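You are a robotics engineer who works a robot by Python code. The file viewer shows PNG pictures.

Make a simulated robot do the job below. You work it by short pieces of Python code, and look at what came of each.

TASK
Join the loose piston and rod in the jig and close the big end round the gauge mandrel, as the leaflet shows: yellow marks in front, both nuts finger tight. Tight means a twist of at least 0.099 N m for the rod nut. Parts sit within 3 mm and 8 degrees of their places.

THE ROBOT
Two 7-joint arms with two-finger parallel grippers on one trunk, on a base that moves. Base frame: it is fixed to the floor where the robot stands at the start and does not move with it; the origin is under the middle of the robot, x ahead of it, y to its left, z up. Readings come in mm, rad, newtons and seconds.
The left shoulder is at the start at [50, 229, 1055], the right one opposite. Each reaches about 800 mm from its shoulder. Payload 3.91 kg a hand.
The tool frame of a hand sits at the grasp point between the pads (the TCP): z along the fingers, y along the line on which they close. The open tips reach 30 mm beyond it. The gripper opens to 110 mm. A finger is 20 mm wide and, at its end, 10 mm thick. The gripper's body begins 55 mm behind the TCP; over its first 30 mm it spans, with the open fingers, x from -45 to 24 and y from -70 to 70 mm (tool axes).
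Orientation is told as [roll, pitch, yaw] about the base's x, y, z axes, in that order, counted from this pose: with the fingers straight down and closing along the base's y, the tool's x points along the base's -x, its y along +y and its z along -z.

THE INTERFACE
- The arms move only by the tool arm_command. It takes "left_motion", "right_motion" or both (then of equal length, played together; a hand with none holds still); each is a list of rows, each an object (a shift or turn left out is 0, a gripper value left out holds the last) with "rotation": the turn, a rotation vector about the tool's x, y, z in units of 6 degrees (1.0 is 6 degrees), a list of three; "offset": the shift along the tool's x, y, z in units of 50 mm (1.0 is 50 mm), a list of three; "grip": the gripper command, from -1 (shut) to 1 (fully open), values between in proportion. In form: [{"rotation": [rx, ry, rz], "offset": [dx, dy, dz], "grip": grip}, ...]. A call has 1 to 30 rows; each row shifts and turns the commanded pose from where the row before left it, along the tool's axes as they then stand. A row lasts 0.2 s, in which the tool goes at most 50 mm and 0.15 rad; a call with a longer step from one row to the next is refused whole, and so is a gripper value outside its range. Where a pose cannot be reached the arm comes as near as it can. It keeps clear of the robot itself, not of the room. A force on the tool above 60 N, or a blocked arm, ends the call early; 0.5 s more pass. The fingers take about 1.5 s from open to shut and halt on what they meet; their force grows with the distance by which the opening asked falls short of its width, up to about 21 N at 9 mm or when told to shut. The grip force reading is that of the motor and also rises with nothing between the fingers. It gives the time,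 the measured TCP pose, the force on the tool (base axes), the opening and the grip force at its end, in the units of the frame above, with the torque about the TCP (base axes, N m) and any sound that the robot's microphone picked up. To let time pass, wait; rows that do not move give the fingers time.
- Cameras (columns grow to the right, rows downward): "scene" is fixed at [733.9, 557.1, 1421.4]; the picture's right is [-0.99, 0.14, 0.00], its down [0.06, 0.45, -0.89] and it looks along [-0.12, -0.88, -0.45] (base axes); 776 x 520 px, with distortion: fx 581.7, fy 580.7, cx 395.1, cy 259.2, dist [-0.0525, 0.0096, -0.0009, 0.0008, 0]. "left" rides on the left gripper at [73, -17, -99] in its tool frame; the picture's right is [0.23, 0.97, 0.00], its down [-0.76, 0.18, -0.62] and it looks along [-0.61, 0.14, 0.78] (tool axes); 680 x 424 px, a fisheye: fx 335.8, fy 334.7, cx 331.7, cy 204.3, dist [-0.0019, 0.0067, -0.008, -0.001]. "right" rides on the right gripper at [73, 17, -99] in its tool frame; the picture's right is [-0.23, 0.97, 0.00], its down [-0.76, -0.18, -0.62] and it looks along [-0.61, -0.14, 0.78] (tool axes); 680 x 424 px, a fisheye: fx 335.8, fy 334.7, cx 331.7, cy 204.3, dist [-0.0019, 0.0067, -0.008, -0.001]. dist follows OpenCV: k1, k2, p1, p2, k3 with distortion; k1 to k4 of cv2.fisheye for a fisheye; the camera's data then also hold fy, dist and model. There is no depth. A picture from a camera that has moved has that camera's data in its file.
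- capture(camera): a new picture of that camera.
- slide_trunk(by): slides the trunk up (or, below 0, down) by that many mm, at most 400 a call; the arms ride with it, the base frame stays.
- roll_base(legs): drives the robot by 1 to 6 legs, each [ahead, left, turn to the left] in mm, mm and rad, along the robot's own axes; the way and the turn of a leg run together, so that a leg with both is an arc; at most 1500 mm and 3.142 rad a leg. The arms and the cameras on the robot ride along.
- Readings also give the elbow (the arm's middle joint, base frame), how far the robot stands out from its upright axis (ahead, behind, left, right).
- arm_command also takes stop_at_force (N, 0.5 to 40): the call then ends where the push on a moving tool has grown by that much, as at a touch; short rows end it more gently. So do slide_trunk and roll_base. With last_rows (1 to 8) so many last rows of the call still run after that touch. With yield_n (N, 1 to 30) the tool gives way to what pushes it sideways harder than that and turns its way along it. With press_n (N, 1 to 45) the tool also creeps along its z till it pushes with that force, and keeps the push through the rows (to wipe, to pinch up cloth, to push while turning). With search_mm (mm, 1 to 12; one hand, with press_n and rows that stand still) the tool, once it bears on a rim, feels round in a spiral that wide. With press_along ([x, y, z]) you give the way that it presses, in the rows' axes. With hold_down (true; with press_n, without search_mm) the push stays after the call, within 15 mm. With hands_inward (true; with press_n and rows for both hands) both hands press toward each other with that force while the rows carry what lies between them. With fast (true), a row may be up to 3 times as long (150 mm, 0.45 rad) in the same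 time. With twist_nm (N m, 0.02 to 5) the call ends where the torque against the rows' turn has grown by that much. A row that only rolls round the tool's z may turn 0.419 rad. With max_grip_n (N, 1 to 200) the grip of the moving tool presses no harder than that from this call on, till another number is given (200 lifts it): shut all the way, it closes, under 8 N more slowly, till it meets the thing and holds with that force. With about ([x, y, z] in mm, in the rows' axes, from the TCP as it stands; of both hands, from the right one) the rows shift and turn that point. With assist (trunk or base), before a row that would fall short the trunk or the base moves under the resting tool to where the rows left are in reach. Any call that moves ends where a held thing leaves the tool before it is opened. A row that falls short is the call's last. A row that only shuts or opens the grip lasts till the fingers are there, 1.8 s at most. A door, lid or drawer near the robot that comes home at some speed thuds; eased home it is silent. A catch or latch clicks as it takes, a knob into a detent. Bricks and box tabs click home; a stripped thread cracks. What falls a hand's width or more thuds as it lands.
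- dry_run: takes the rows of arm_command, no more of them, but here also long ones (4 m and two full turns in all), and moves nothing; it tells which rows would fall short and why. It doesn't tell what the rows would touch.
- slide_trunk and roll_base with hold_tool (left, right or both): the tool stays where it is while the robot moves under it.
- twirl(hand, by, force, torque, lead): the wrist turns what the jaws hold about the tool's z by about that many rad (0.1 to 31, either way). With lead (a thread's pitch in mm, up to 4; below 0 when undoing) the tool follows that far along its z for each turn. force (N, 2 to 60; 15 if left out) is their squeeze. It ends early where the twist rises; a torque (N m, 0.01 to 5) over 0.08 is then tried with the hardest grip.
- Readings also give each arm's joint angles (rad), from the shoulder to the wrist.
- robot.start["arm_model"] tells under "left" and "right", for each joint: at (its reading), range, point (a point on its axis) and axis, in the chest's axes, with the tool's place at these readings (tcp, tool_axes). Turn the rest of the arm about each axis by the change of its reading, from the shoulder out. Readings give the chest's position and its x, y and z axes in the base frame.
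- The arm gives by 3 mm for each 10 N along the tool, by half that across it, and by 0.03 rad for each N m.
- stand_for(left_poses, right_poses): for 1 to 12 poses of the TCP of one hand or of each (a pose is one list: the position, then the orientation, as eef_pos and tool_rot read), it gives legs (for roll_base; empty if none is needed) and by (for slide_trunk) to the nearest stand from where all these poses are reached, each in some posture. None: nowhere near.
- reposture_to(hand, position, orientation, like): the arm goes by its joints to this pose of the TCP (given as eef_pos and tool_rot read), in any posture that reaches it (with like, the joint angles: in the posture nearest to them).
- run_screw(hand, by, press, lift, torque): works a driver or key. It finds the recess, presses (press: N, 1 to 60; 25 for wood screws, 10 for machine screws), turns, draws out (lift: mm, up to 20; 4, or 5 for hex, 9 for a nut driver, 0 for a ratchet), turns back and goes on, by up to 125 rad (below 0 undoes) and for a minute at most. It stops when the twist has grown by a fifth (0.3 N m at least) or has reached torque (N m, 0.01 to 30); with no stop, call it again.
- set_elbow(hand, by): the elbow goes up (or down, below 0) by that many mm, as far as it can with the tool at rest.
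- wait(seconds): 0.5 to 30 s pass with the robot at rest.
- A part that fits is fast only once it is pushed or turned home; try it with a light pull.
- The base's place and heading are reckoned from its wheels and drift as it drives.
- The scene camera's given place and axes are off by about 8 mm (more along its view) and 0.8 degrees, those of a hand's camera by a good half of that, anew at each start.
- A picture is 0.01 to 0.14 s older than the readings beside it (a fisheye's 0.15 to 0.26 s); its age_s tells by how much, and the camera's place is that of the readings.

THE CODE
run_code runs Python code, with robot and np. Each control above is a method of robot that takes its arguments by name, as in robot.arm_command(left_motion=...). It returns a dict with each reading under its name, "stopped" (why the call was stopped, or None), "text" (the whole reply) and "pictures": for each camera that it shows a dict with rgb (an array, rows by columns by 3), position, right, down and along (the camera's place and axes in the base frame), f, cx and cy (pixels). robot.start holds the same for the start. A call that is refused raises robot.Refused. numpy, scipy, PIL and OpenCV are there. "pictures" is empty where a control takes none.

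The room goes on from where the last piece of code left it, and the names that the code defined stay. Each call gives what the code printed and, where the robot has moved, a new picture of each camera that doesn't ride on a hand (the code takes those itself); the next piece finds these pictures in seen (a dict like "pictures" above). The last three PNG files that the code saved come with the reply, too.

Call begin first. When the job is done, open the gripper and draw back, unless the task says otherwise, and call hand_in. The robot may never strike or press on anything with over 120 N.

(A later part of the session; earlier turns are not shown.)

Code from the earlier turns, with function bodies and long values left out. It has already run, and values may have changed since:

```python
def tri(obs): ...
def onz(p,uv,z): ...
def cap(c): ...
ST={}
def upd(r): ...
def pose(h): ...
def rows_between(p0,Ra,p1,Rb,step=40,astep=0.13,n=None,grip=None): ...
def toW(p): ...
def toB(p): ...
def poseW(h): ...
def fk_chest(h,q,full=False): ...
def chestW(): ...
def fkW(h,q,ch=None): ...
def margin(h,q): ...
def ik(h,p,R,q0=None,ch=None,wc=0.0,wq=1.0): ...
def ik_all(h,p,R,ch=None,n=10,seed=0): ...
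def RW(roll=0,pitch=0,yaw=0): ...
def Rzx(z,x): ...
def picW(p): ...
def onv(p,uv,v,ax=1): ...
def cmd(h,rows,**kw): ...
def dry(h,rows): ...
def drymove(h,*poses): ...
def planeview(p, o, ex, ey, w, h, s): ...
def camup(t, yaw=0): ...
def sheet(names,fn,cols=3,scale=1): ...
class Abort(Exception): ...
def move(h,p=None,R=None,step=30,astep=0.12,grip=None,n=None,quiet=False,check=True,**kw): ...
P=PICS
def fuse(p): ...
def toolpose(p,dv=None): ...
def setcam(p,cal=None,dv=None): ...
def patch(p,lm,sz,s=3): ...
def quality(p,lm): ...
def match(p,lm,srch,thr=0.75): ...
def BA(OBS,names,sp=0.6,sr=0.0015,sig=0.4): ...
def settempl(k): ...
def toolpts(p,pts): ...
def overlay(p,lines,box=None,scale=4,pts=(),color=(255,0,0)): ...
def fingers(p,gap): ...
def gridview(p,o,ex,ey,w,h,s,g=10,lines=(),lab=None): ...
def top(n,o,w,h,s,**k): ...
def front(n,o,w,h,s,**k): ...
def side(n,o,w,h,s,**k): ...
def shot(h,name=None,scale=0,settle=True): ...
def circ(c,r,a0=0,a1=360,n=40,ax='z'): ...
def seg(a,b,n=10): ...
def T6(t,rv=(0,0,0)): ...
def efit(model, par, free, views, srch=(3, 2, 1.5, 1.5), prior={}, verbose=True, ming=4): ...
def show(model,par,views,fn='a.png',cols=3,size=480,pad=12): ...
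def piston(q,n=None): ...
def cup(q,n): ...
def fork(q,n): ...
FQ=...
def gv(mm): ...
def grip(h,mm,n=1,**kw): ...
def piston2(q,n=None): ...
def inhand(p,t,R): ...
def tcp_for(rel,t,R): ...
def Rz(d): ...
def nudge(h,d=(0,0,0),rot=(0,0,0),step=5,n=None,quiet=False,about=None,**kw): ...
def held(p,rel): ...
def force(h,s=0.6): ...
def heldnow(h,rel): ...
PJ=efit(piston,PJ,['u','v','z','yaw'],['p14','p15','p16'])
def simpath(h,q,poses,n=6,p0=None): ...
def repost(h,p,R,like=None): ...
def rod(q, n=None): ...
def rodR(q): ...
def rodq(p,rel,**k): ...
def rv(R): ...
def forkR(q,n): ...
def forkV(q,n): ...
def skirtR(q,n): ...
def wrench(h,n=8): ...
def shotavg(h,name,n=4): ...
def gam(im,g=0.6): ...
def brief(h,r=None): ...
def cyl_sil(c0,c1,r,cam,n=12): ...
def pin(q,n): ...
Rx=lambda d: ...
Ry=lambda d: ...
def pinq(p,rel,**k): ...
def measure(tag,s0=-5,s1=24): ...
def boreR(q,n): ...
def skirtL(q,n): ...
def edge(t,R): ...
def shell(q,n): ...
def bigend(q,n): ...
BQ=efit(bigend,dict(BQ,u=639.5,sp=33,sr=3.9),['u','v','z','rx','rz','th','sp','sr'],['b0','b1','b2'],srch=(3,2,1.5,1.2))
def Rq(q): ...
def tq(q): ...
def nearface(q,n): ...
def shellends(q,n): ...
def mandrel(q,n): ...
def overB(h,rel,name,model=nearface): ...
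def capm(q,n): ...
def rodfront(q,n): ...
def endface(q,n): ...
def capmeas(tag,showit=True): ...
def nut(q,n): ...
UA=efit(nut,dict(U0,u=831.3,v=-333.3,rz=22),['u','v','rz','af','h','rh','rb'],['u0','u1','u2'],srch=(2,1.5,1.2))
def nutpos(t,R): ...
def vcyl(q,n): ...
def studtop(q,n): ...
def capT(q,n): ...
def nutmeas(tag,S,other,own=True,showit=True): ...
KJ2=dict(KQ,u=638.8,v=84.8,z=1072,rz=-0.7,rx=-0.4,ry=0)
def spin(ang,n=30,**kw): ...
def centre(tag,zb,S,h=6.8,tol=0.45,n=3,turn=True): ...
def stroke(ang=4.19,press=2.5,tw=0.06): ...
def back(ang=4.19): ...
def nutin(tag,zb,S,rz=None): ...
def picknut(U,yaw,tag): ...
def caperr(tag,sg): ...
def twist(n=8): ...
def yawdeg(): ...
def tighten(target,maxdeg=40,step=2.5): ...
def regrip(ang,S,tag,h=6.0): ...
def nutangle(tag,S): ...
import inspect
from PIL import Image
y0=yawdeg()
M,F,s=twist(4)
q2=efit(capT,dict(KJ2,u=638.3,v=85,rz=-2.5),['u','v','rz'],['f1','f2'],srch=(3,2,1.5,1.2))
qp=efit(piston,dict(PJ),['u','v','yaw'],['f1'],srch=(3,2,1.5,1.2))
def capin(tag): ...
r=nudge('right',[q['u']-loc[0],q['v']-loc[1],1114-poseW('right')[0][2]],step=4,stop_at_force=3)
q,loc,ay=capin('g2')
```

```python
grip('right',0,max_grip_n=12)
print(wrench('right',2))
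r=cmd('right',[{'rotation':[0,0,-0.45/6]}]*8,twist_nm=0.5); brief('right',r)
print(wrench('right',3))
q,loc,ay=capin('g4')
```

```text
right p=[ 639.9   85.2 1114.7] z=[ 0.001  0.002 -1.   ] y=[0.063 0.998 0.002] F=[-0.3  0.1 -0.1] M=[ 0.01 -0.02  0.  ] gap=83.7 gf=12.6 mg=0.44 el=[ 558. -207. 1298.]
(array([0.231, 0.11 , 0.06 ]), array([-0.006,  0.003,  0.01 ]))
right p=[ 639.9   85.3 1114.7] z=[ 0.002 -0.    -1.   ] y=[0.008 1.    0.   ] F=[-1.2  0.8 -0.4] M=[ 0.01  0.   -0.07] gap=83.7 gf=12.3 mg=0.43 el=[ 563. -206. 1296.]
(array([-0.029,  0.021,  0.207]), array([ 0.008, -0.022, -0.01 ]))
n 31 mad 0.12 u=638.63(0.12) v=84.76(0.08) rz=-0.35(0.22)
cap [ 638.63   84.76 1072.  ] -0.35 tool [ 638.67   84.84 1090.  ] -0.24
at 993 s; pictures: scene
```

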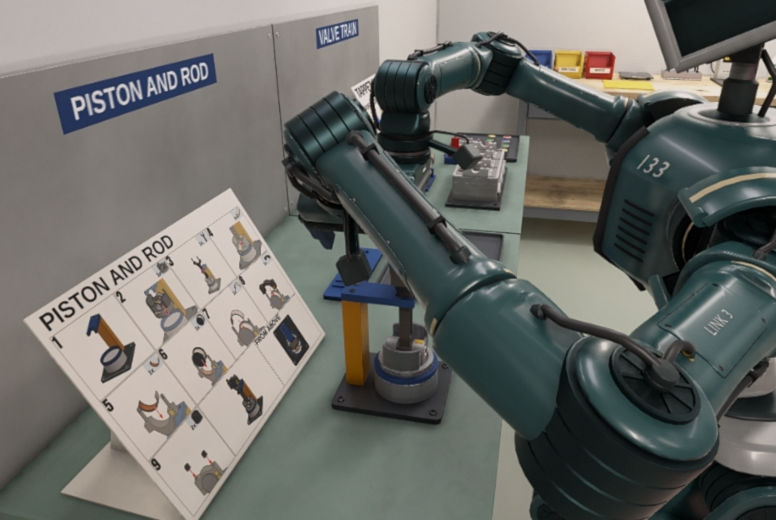

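```python
grip('right',104,max_grip_n=200)
nudge('right',[0,0,45],step=5,stop_at_force=4)
move('right',[625,85,1175],RW(0,0,0),quiet=True)
shotavg('right','h1',4); shotavg('left','h2',4)
q2=efit(capT,dict(KJ2,u=638.3,v=85,rz=-0.5),['u','v','rz'],['h1','h2'],srch=(3,2,1.5,1.2))
qp=efit(piston,dict(PJ),['u','v','yaw'],['h1'],srch=(3,2,1.5,1.2))
Image.fromarray(P['h1']['rgb'].astype(np.uint8)[0:200,230:430]).resize((1200,1200),Image.LANCZOS).save('a.png')
print([(k,P[k]['position'].round(0)) for k in P if P[k]['position'][2]<1110 and P[k]['position'][0]<620][-25:])
```

```text
right p=[ 639.9   85.3 1114.7] z=[ 0.002 -0.001 -1.   ] y=[ 0.005  1.    -0.001] F=[0.2 0.8 0.1] M=[ 0.01  0.03 -0.04] gap=103.9 gf=0.0 mg=0.43 el=[ 563. -206. 1296.]
right p=[ 639.8   85.3 1159.9] z=[ 0.002 -0.001 -1.   ] y=[ 0.005  1.    -0.001] F=[-0.3  0.8 -0.9] M=[ 0.01 -0.01  0.  ] gap=103.9 gf=0.0 mg=0.34 el=[ 555. -202. 1311.]
n 81 mad 0.2 u=638.54(0.08) v=84.89(0.07) rz=0.05(0.13)
n 109 mad 0.17 u=638.22(0.11) v=82.70(0.08) yaw=-3.74(0.87)
[('d5', array([ 489., -110., 1084.])), ('d6', array([ 459.,   63., 1069.])), ('d7', array([ 482.,   63., 1069.])), ('d8', array([ 511.,   64., 1069.])), ('d9', array([ 515.,   64., 1069.])), ('d10', array([ 514.,   63., 1066.])), ('d11', array([ 516.,   63., 1035.])), ('d12', array([ 461.,   63., 1037.])), ('n7', array([ 517.,   62., 1070.])), ('m1r', array([ 519.,   63., 1072.])), ('m2r', array([ 525.,   63., 1071.])), ('n8', array([ 560.,   64., 1072.])), ('n9', array([ 529.,   63., 1073.])), ('n10', array([ 561.,   63., 1067.])), ('n11', array([ 562.,   62., 1068.])), ('n12', array([ 521.,   63., 1072.])), ('s0', array([ 549., -504., 1076.])), ('s1', array([ 511., -457., 1064.])), ('s2', array([ 605., -459., 1067.])), ('s5', array([ 588., -527., 1037.])),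 ('s6', array([ 587., -527.,  992.])), ('s7', array([ 586., -529.,  984.])), ('s8', array([ 585., -528., 1014.])), ('t0', array([ 607., -490., 1036.])), ('k0', array([ 611., -336., 1101.]))]
at 997 s; pictures: scene, a.png
```

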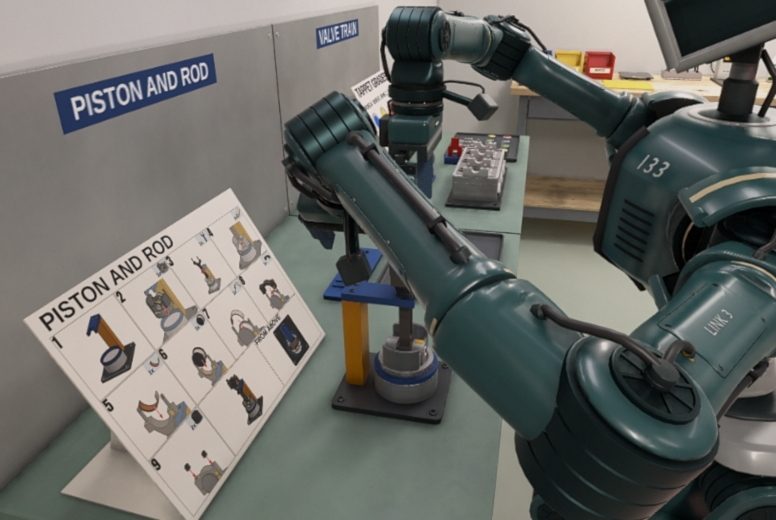

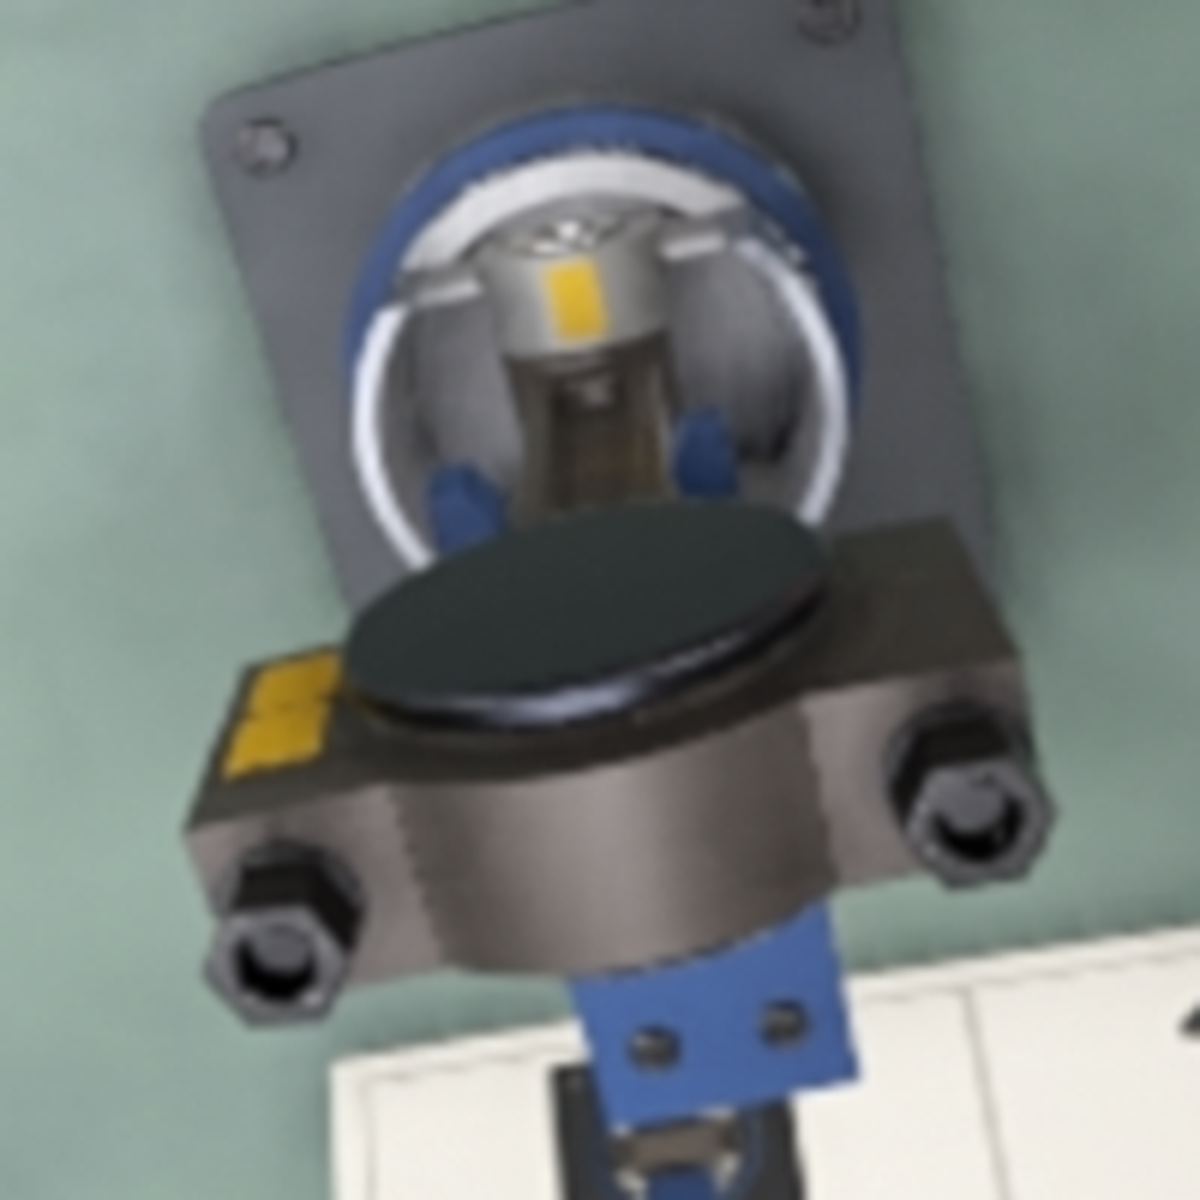

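```python
move('left',[620,290,1190],quiet=True)
move('right',[525,70,1175],RW(0,0,0),grip=gv(110),step=15)
move('right',[525,70,1090],RW(0,0,0),step=10,stop_at_force=5); shotavg('right','i1',4)
move('right',[525,70,985],RW(0,0,0),step=10,stop_at_force=5); shotavg('right','i2',4)
Image.fromarray(np.vstack([P[k]['rgb'].astype(np.uint8) for k in('i1','i2')])).resize((1360,1696),Image.LANCZOS).save('a.png')
```

```text
right p=[ 525.4   71.2 1174.3] z=[ 0.005  0.002 -1.   ] y=[0.005 1.    0.002] F=[-1.   0.8 -0.1] M=[ 0.    0.02 -0.02] gap=110.0 gf=0.0 mg=0.39 el=[ 535. -228. 1339.]
right p=[ 523.9   70.4 1089.5] z=[-0.006 -0.004 -1.   ] y=[-0.003  1.    -0.004] F=[-0.2  0.7 -0.5] M=[0.03 0.01 0.04] gap=110.0 gf=0.1 mg=0.55 el=[ 560. -226. 1309.]
right p=[524.3  69.6 986. ] z=[ 0.001 -0.003 -1.   ] y=[ 0.005  1.    -0.003] F=[-0.1 -0.1  0. ] M=[ 0.02 -0.05  0.  ] gap=110.0 gf=0.0 mg=0.51 el=[ 576. -214. 1259.]
at 1009 s; pictures: scene, a.png
```

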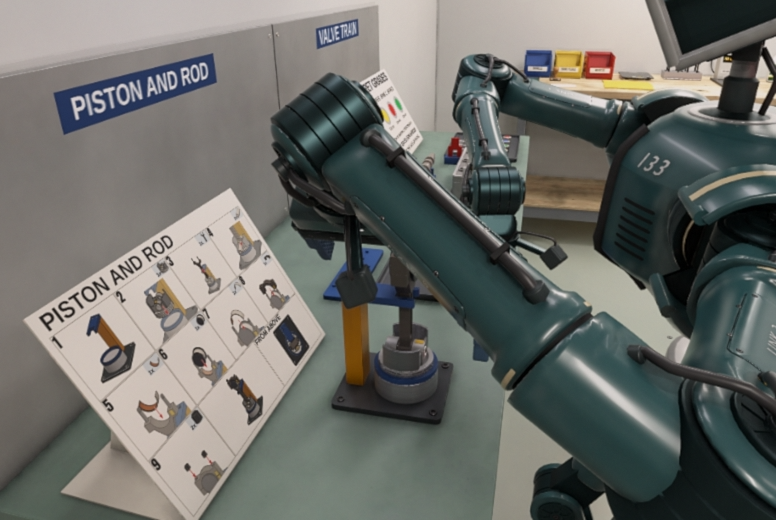

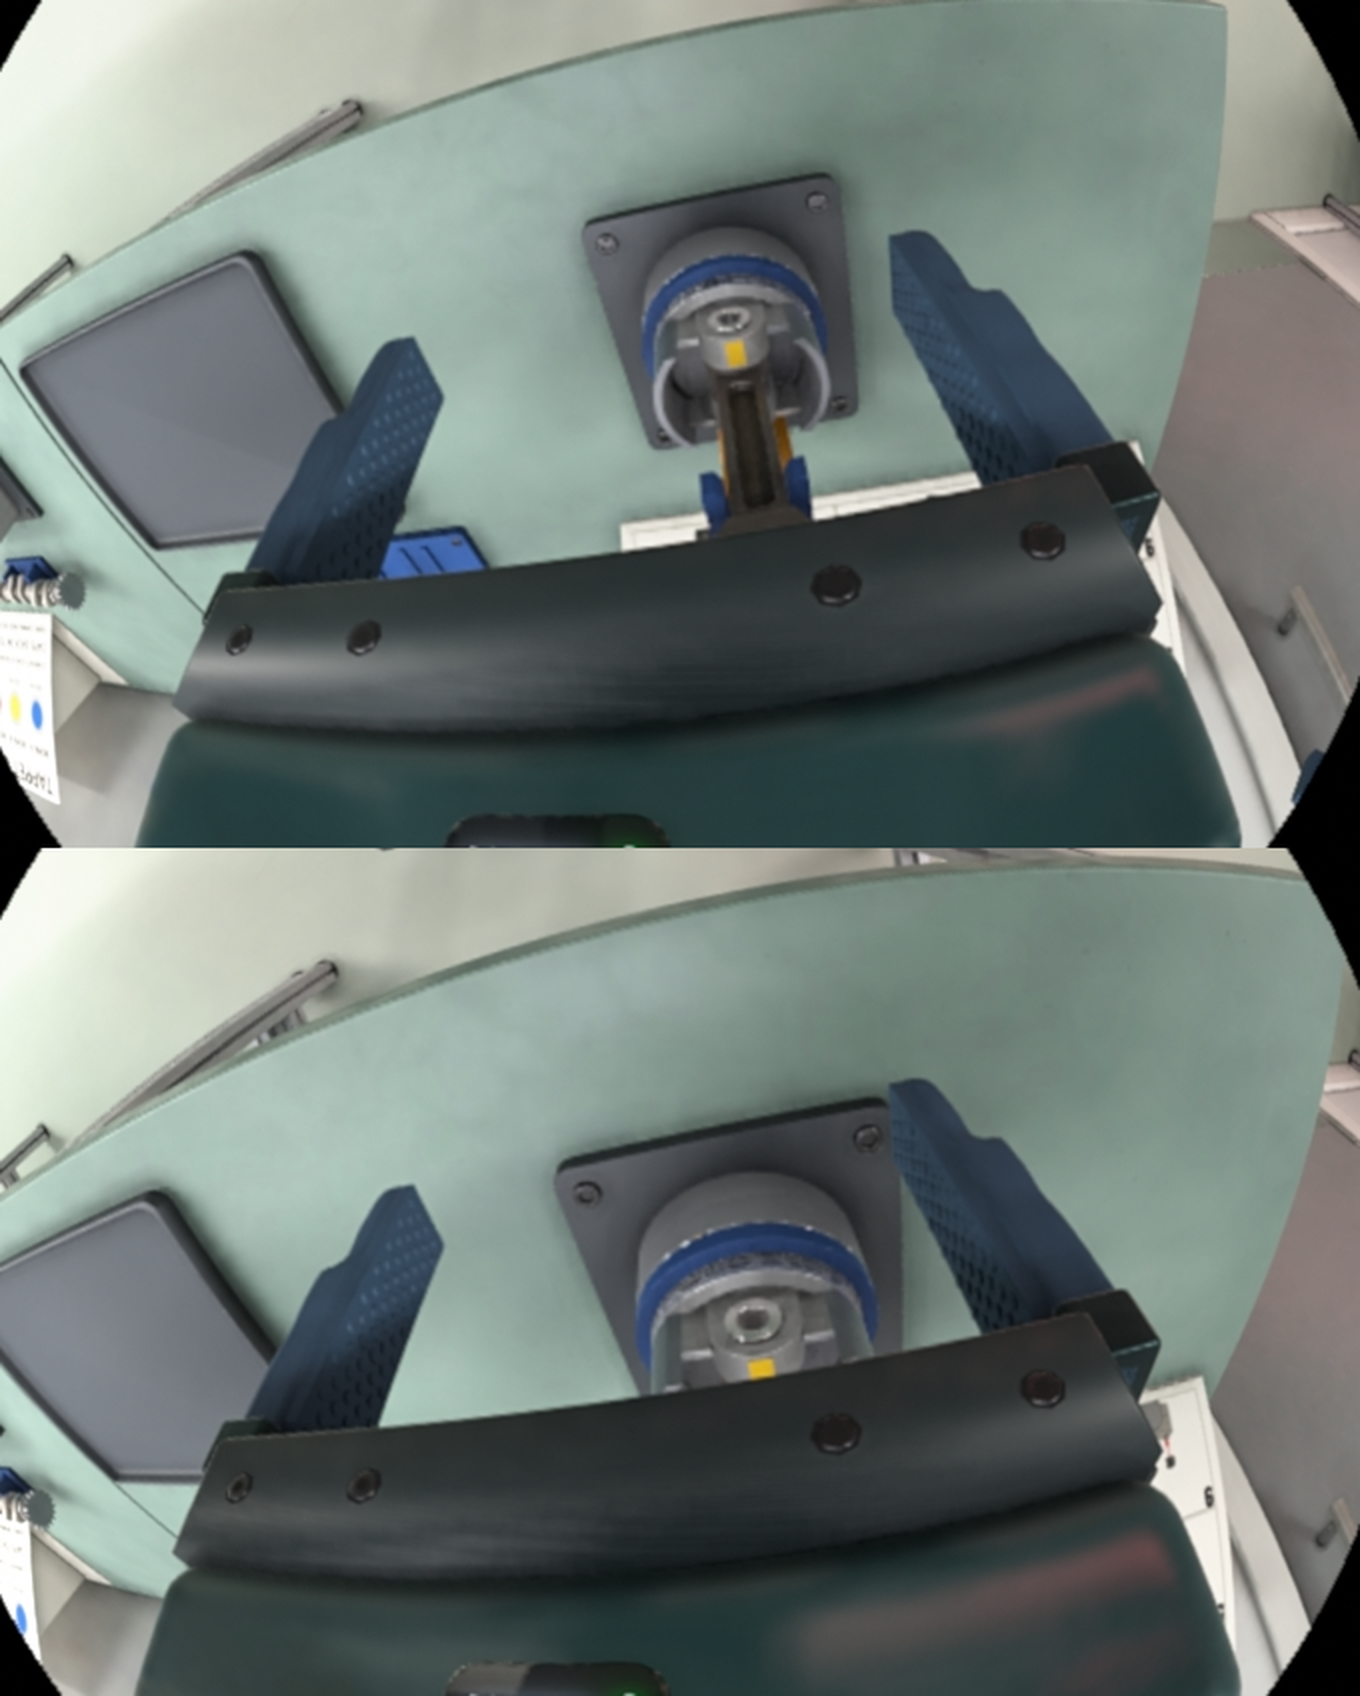

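```python
qs={}
for k in ('i1','i2','n12'):
    try:
        qs[k]=efit(piston,dict(PJ),['u','v','yaw'],[k],srch=(3,2,1.5,1.2))
    except Exception as e: print(k,e)
ims=[]
for k in ('i1','i2','n12'):
    q=qs.get(k,PJ)
    im=front(k,[q['u']-q['xo'],q['v'],q['z']+q['Hp']],50,50,12)
    ims.append(np.asarray(im))
Image.fromarray(np.hstack(ims).astype(np.uint8)).save('a.png')
```

```text
n 150 mad 0.32 u=637.71(0.11) v=83.61(0.08) yaw=-0.82(0.42)
n 51 mad 0.4 u=638.71(0.16) v=83.66(0.27) yaw=-0.30(0.65)
n 83 mad 0.18 u=637.35(0.06) v=83.93(0.06) yaw=-0.36(0.30)
at 1009 s; pictures: a.png
```

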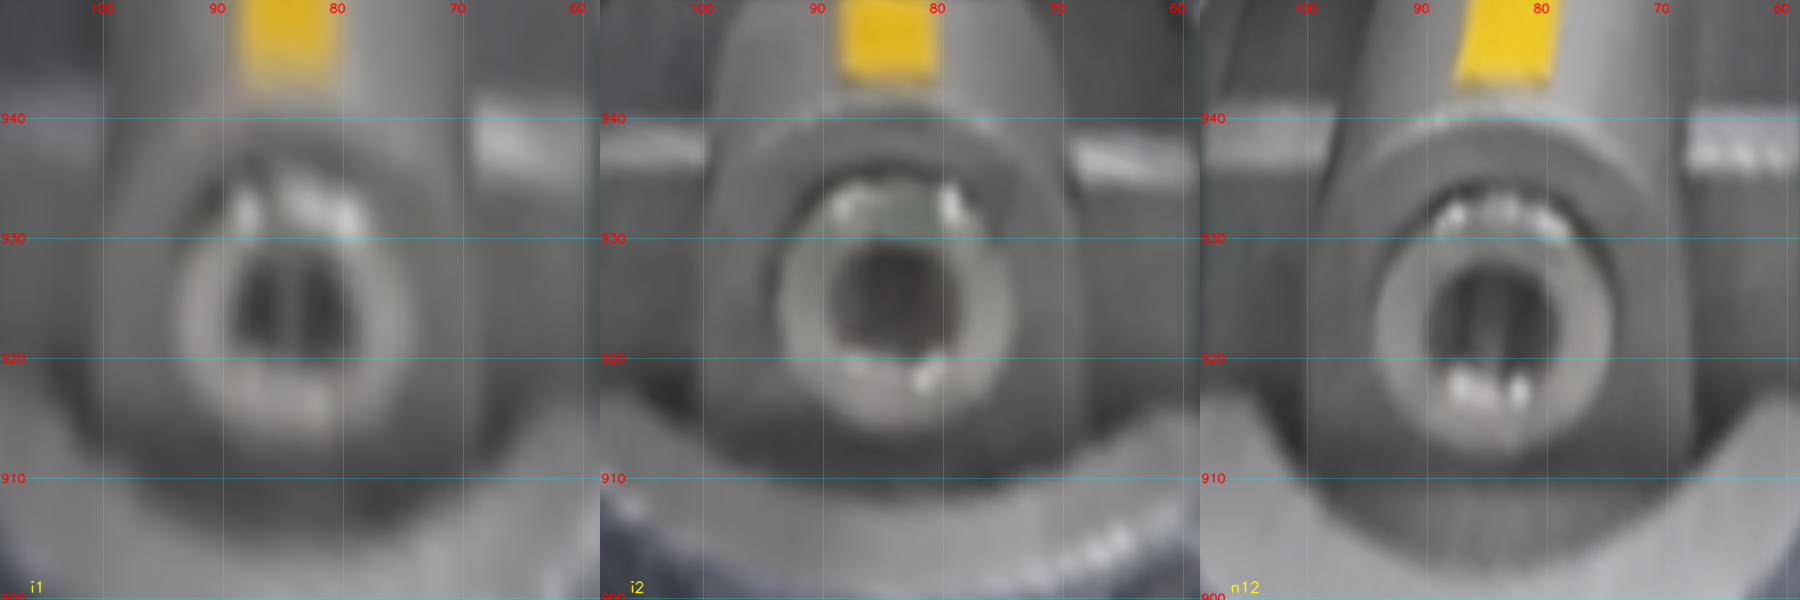

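```python
move('right',[515,70,1190],RW(0,0,0),step=15,quiet=True); shotavg('right','z1',4)
move('right',[490,-80,1200],RW(0,0,0),step=20)
move('left',[560,370,1220],step=20); shotavg('left','z2',3)
a=np.asarray(front('z1',[627.5,84.5,1020],130,260,5))
b=np.asarray(Image.fromarray(P['z2']['rgb'].astype(np.uint8)).rotate(180).resize((1020,636),Image.LANCZOS))
c=np.asarray(Image.fromarray(P['z1']['rgb'].astype(np.uint8)).rotate(180).resize((1020,636),Image.LANCZOS))
S=np.zeros((1300,a.shape[1]+1020,3),np.uint8); S[:a.shape[0],:a.shape[1]]=a[:1300]; S[:636,a.shape[1]:]=c; S[650:1286,a.shape[1]:]=b
Image.fromarray(S).save('a.png')
print(ST['left_finger_gap'],ST['right_finger_gap'])
```

```text
right p=[ 490.   -79.6 1201. ] z=[-0.004 -0.002 -1.   ] y=[-0.004  1.    -0.002] F=[0.2 0.4 0.4] M=[-0.03 -0.    0.  ] gap=110.0 gf=0.0 mg=0.25 el=[ 490. -375. 1320.]
left p=[ 558.8  371.1 1221.9] z=[ 0.004 -0.671 -0.741] y=[ 1.    -0.001  0.007] F=[-0.4 -0.6  0.6] M=[-0.03 -0.01  0.  ] gap=109.4 gf=0.0 mg=0.21 el=[ 315.  562. 1191.]
109.4 110.0
at 1017 s; pictures: scene, a.png
```

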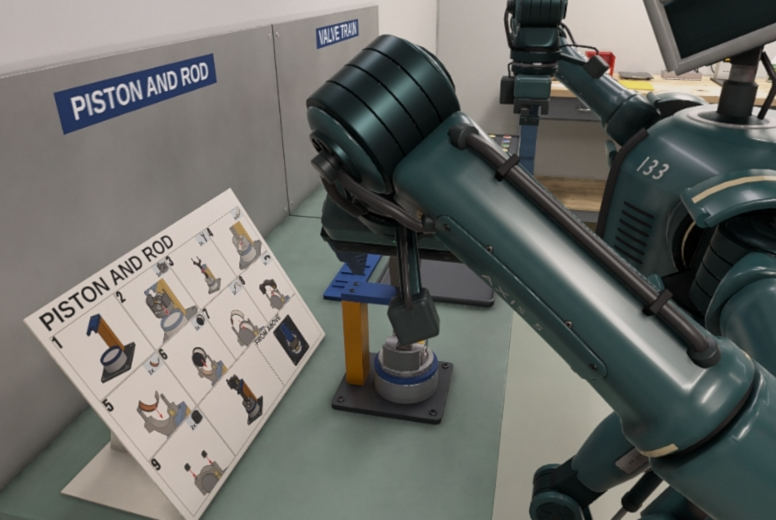

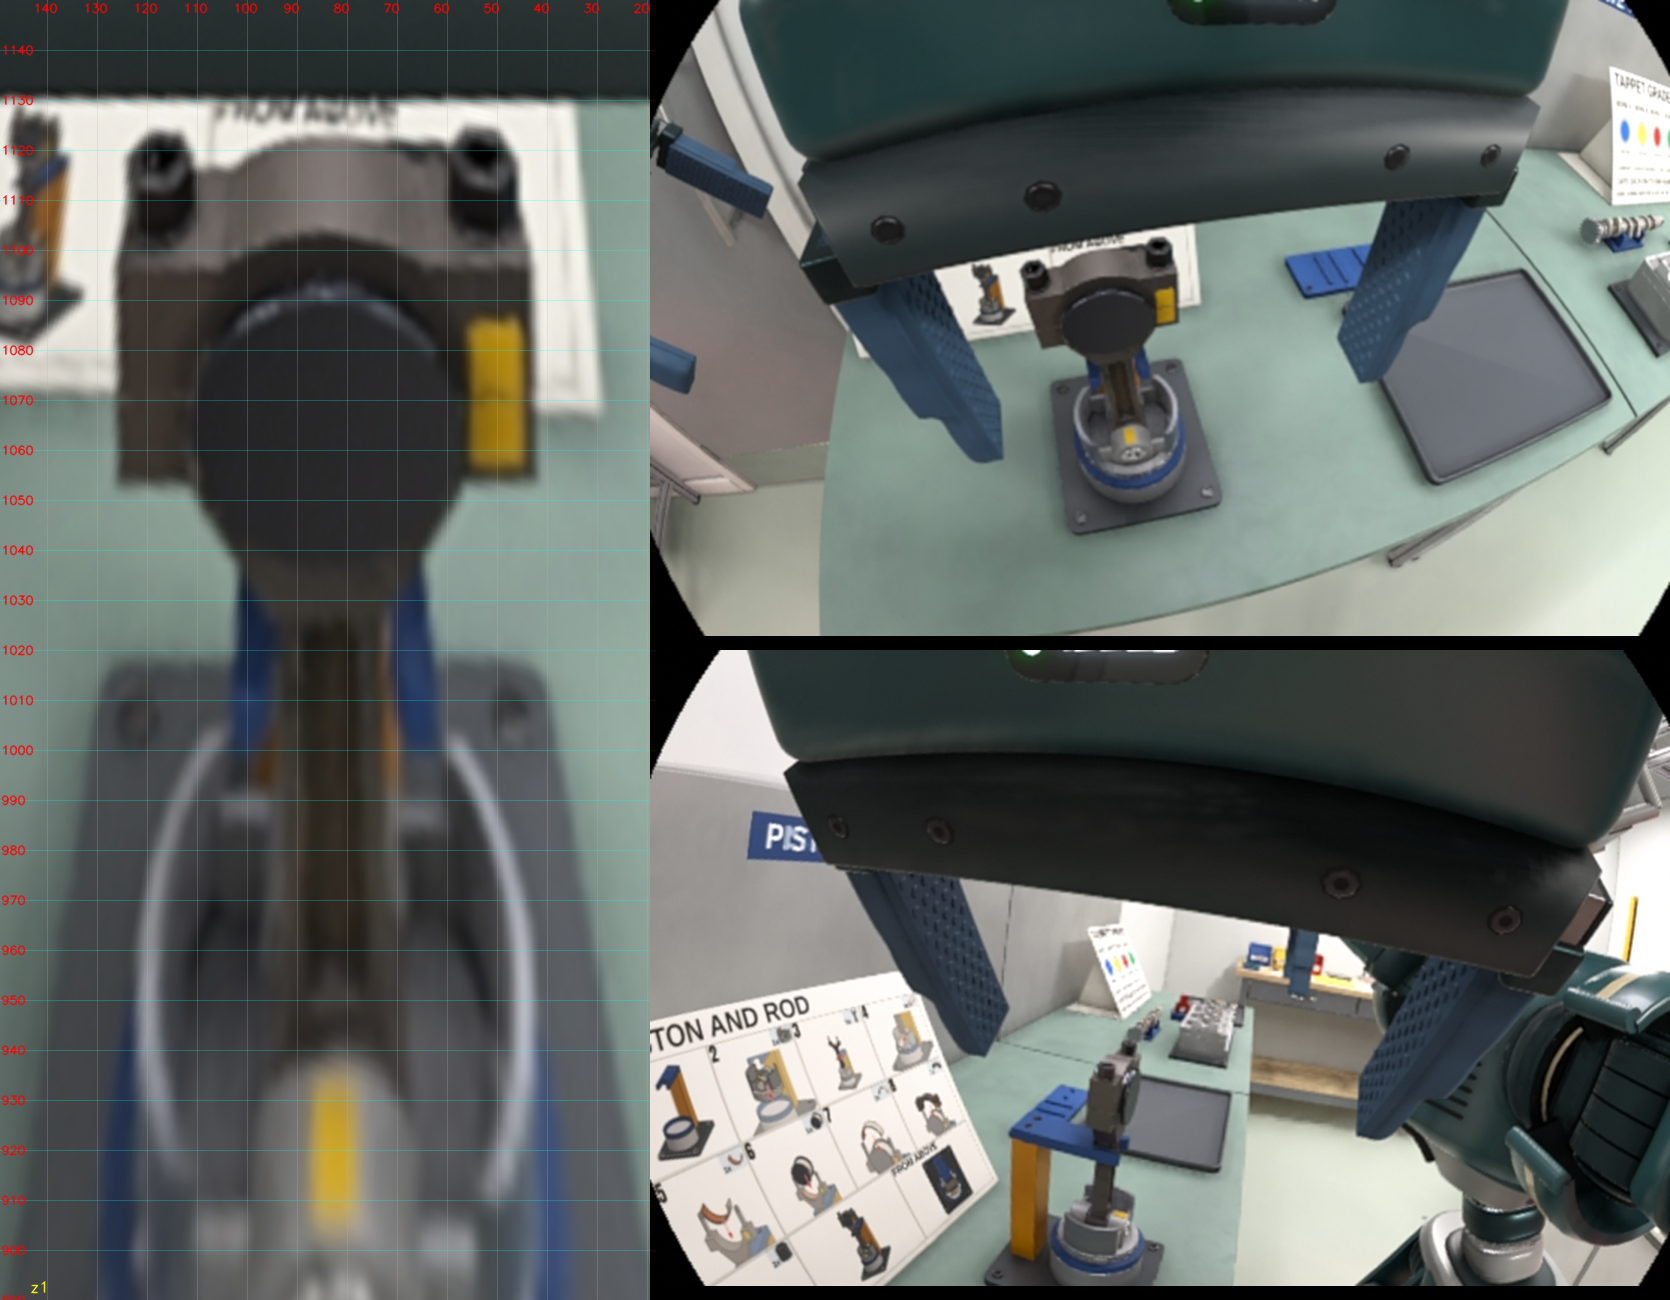

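Request:
hand_in()

```text
Handed in.
```

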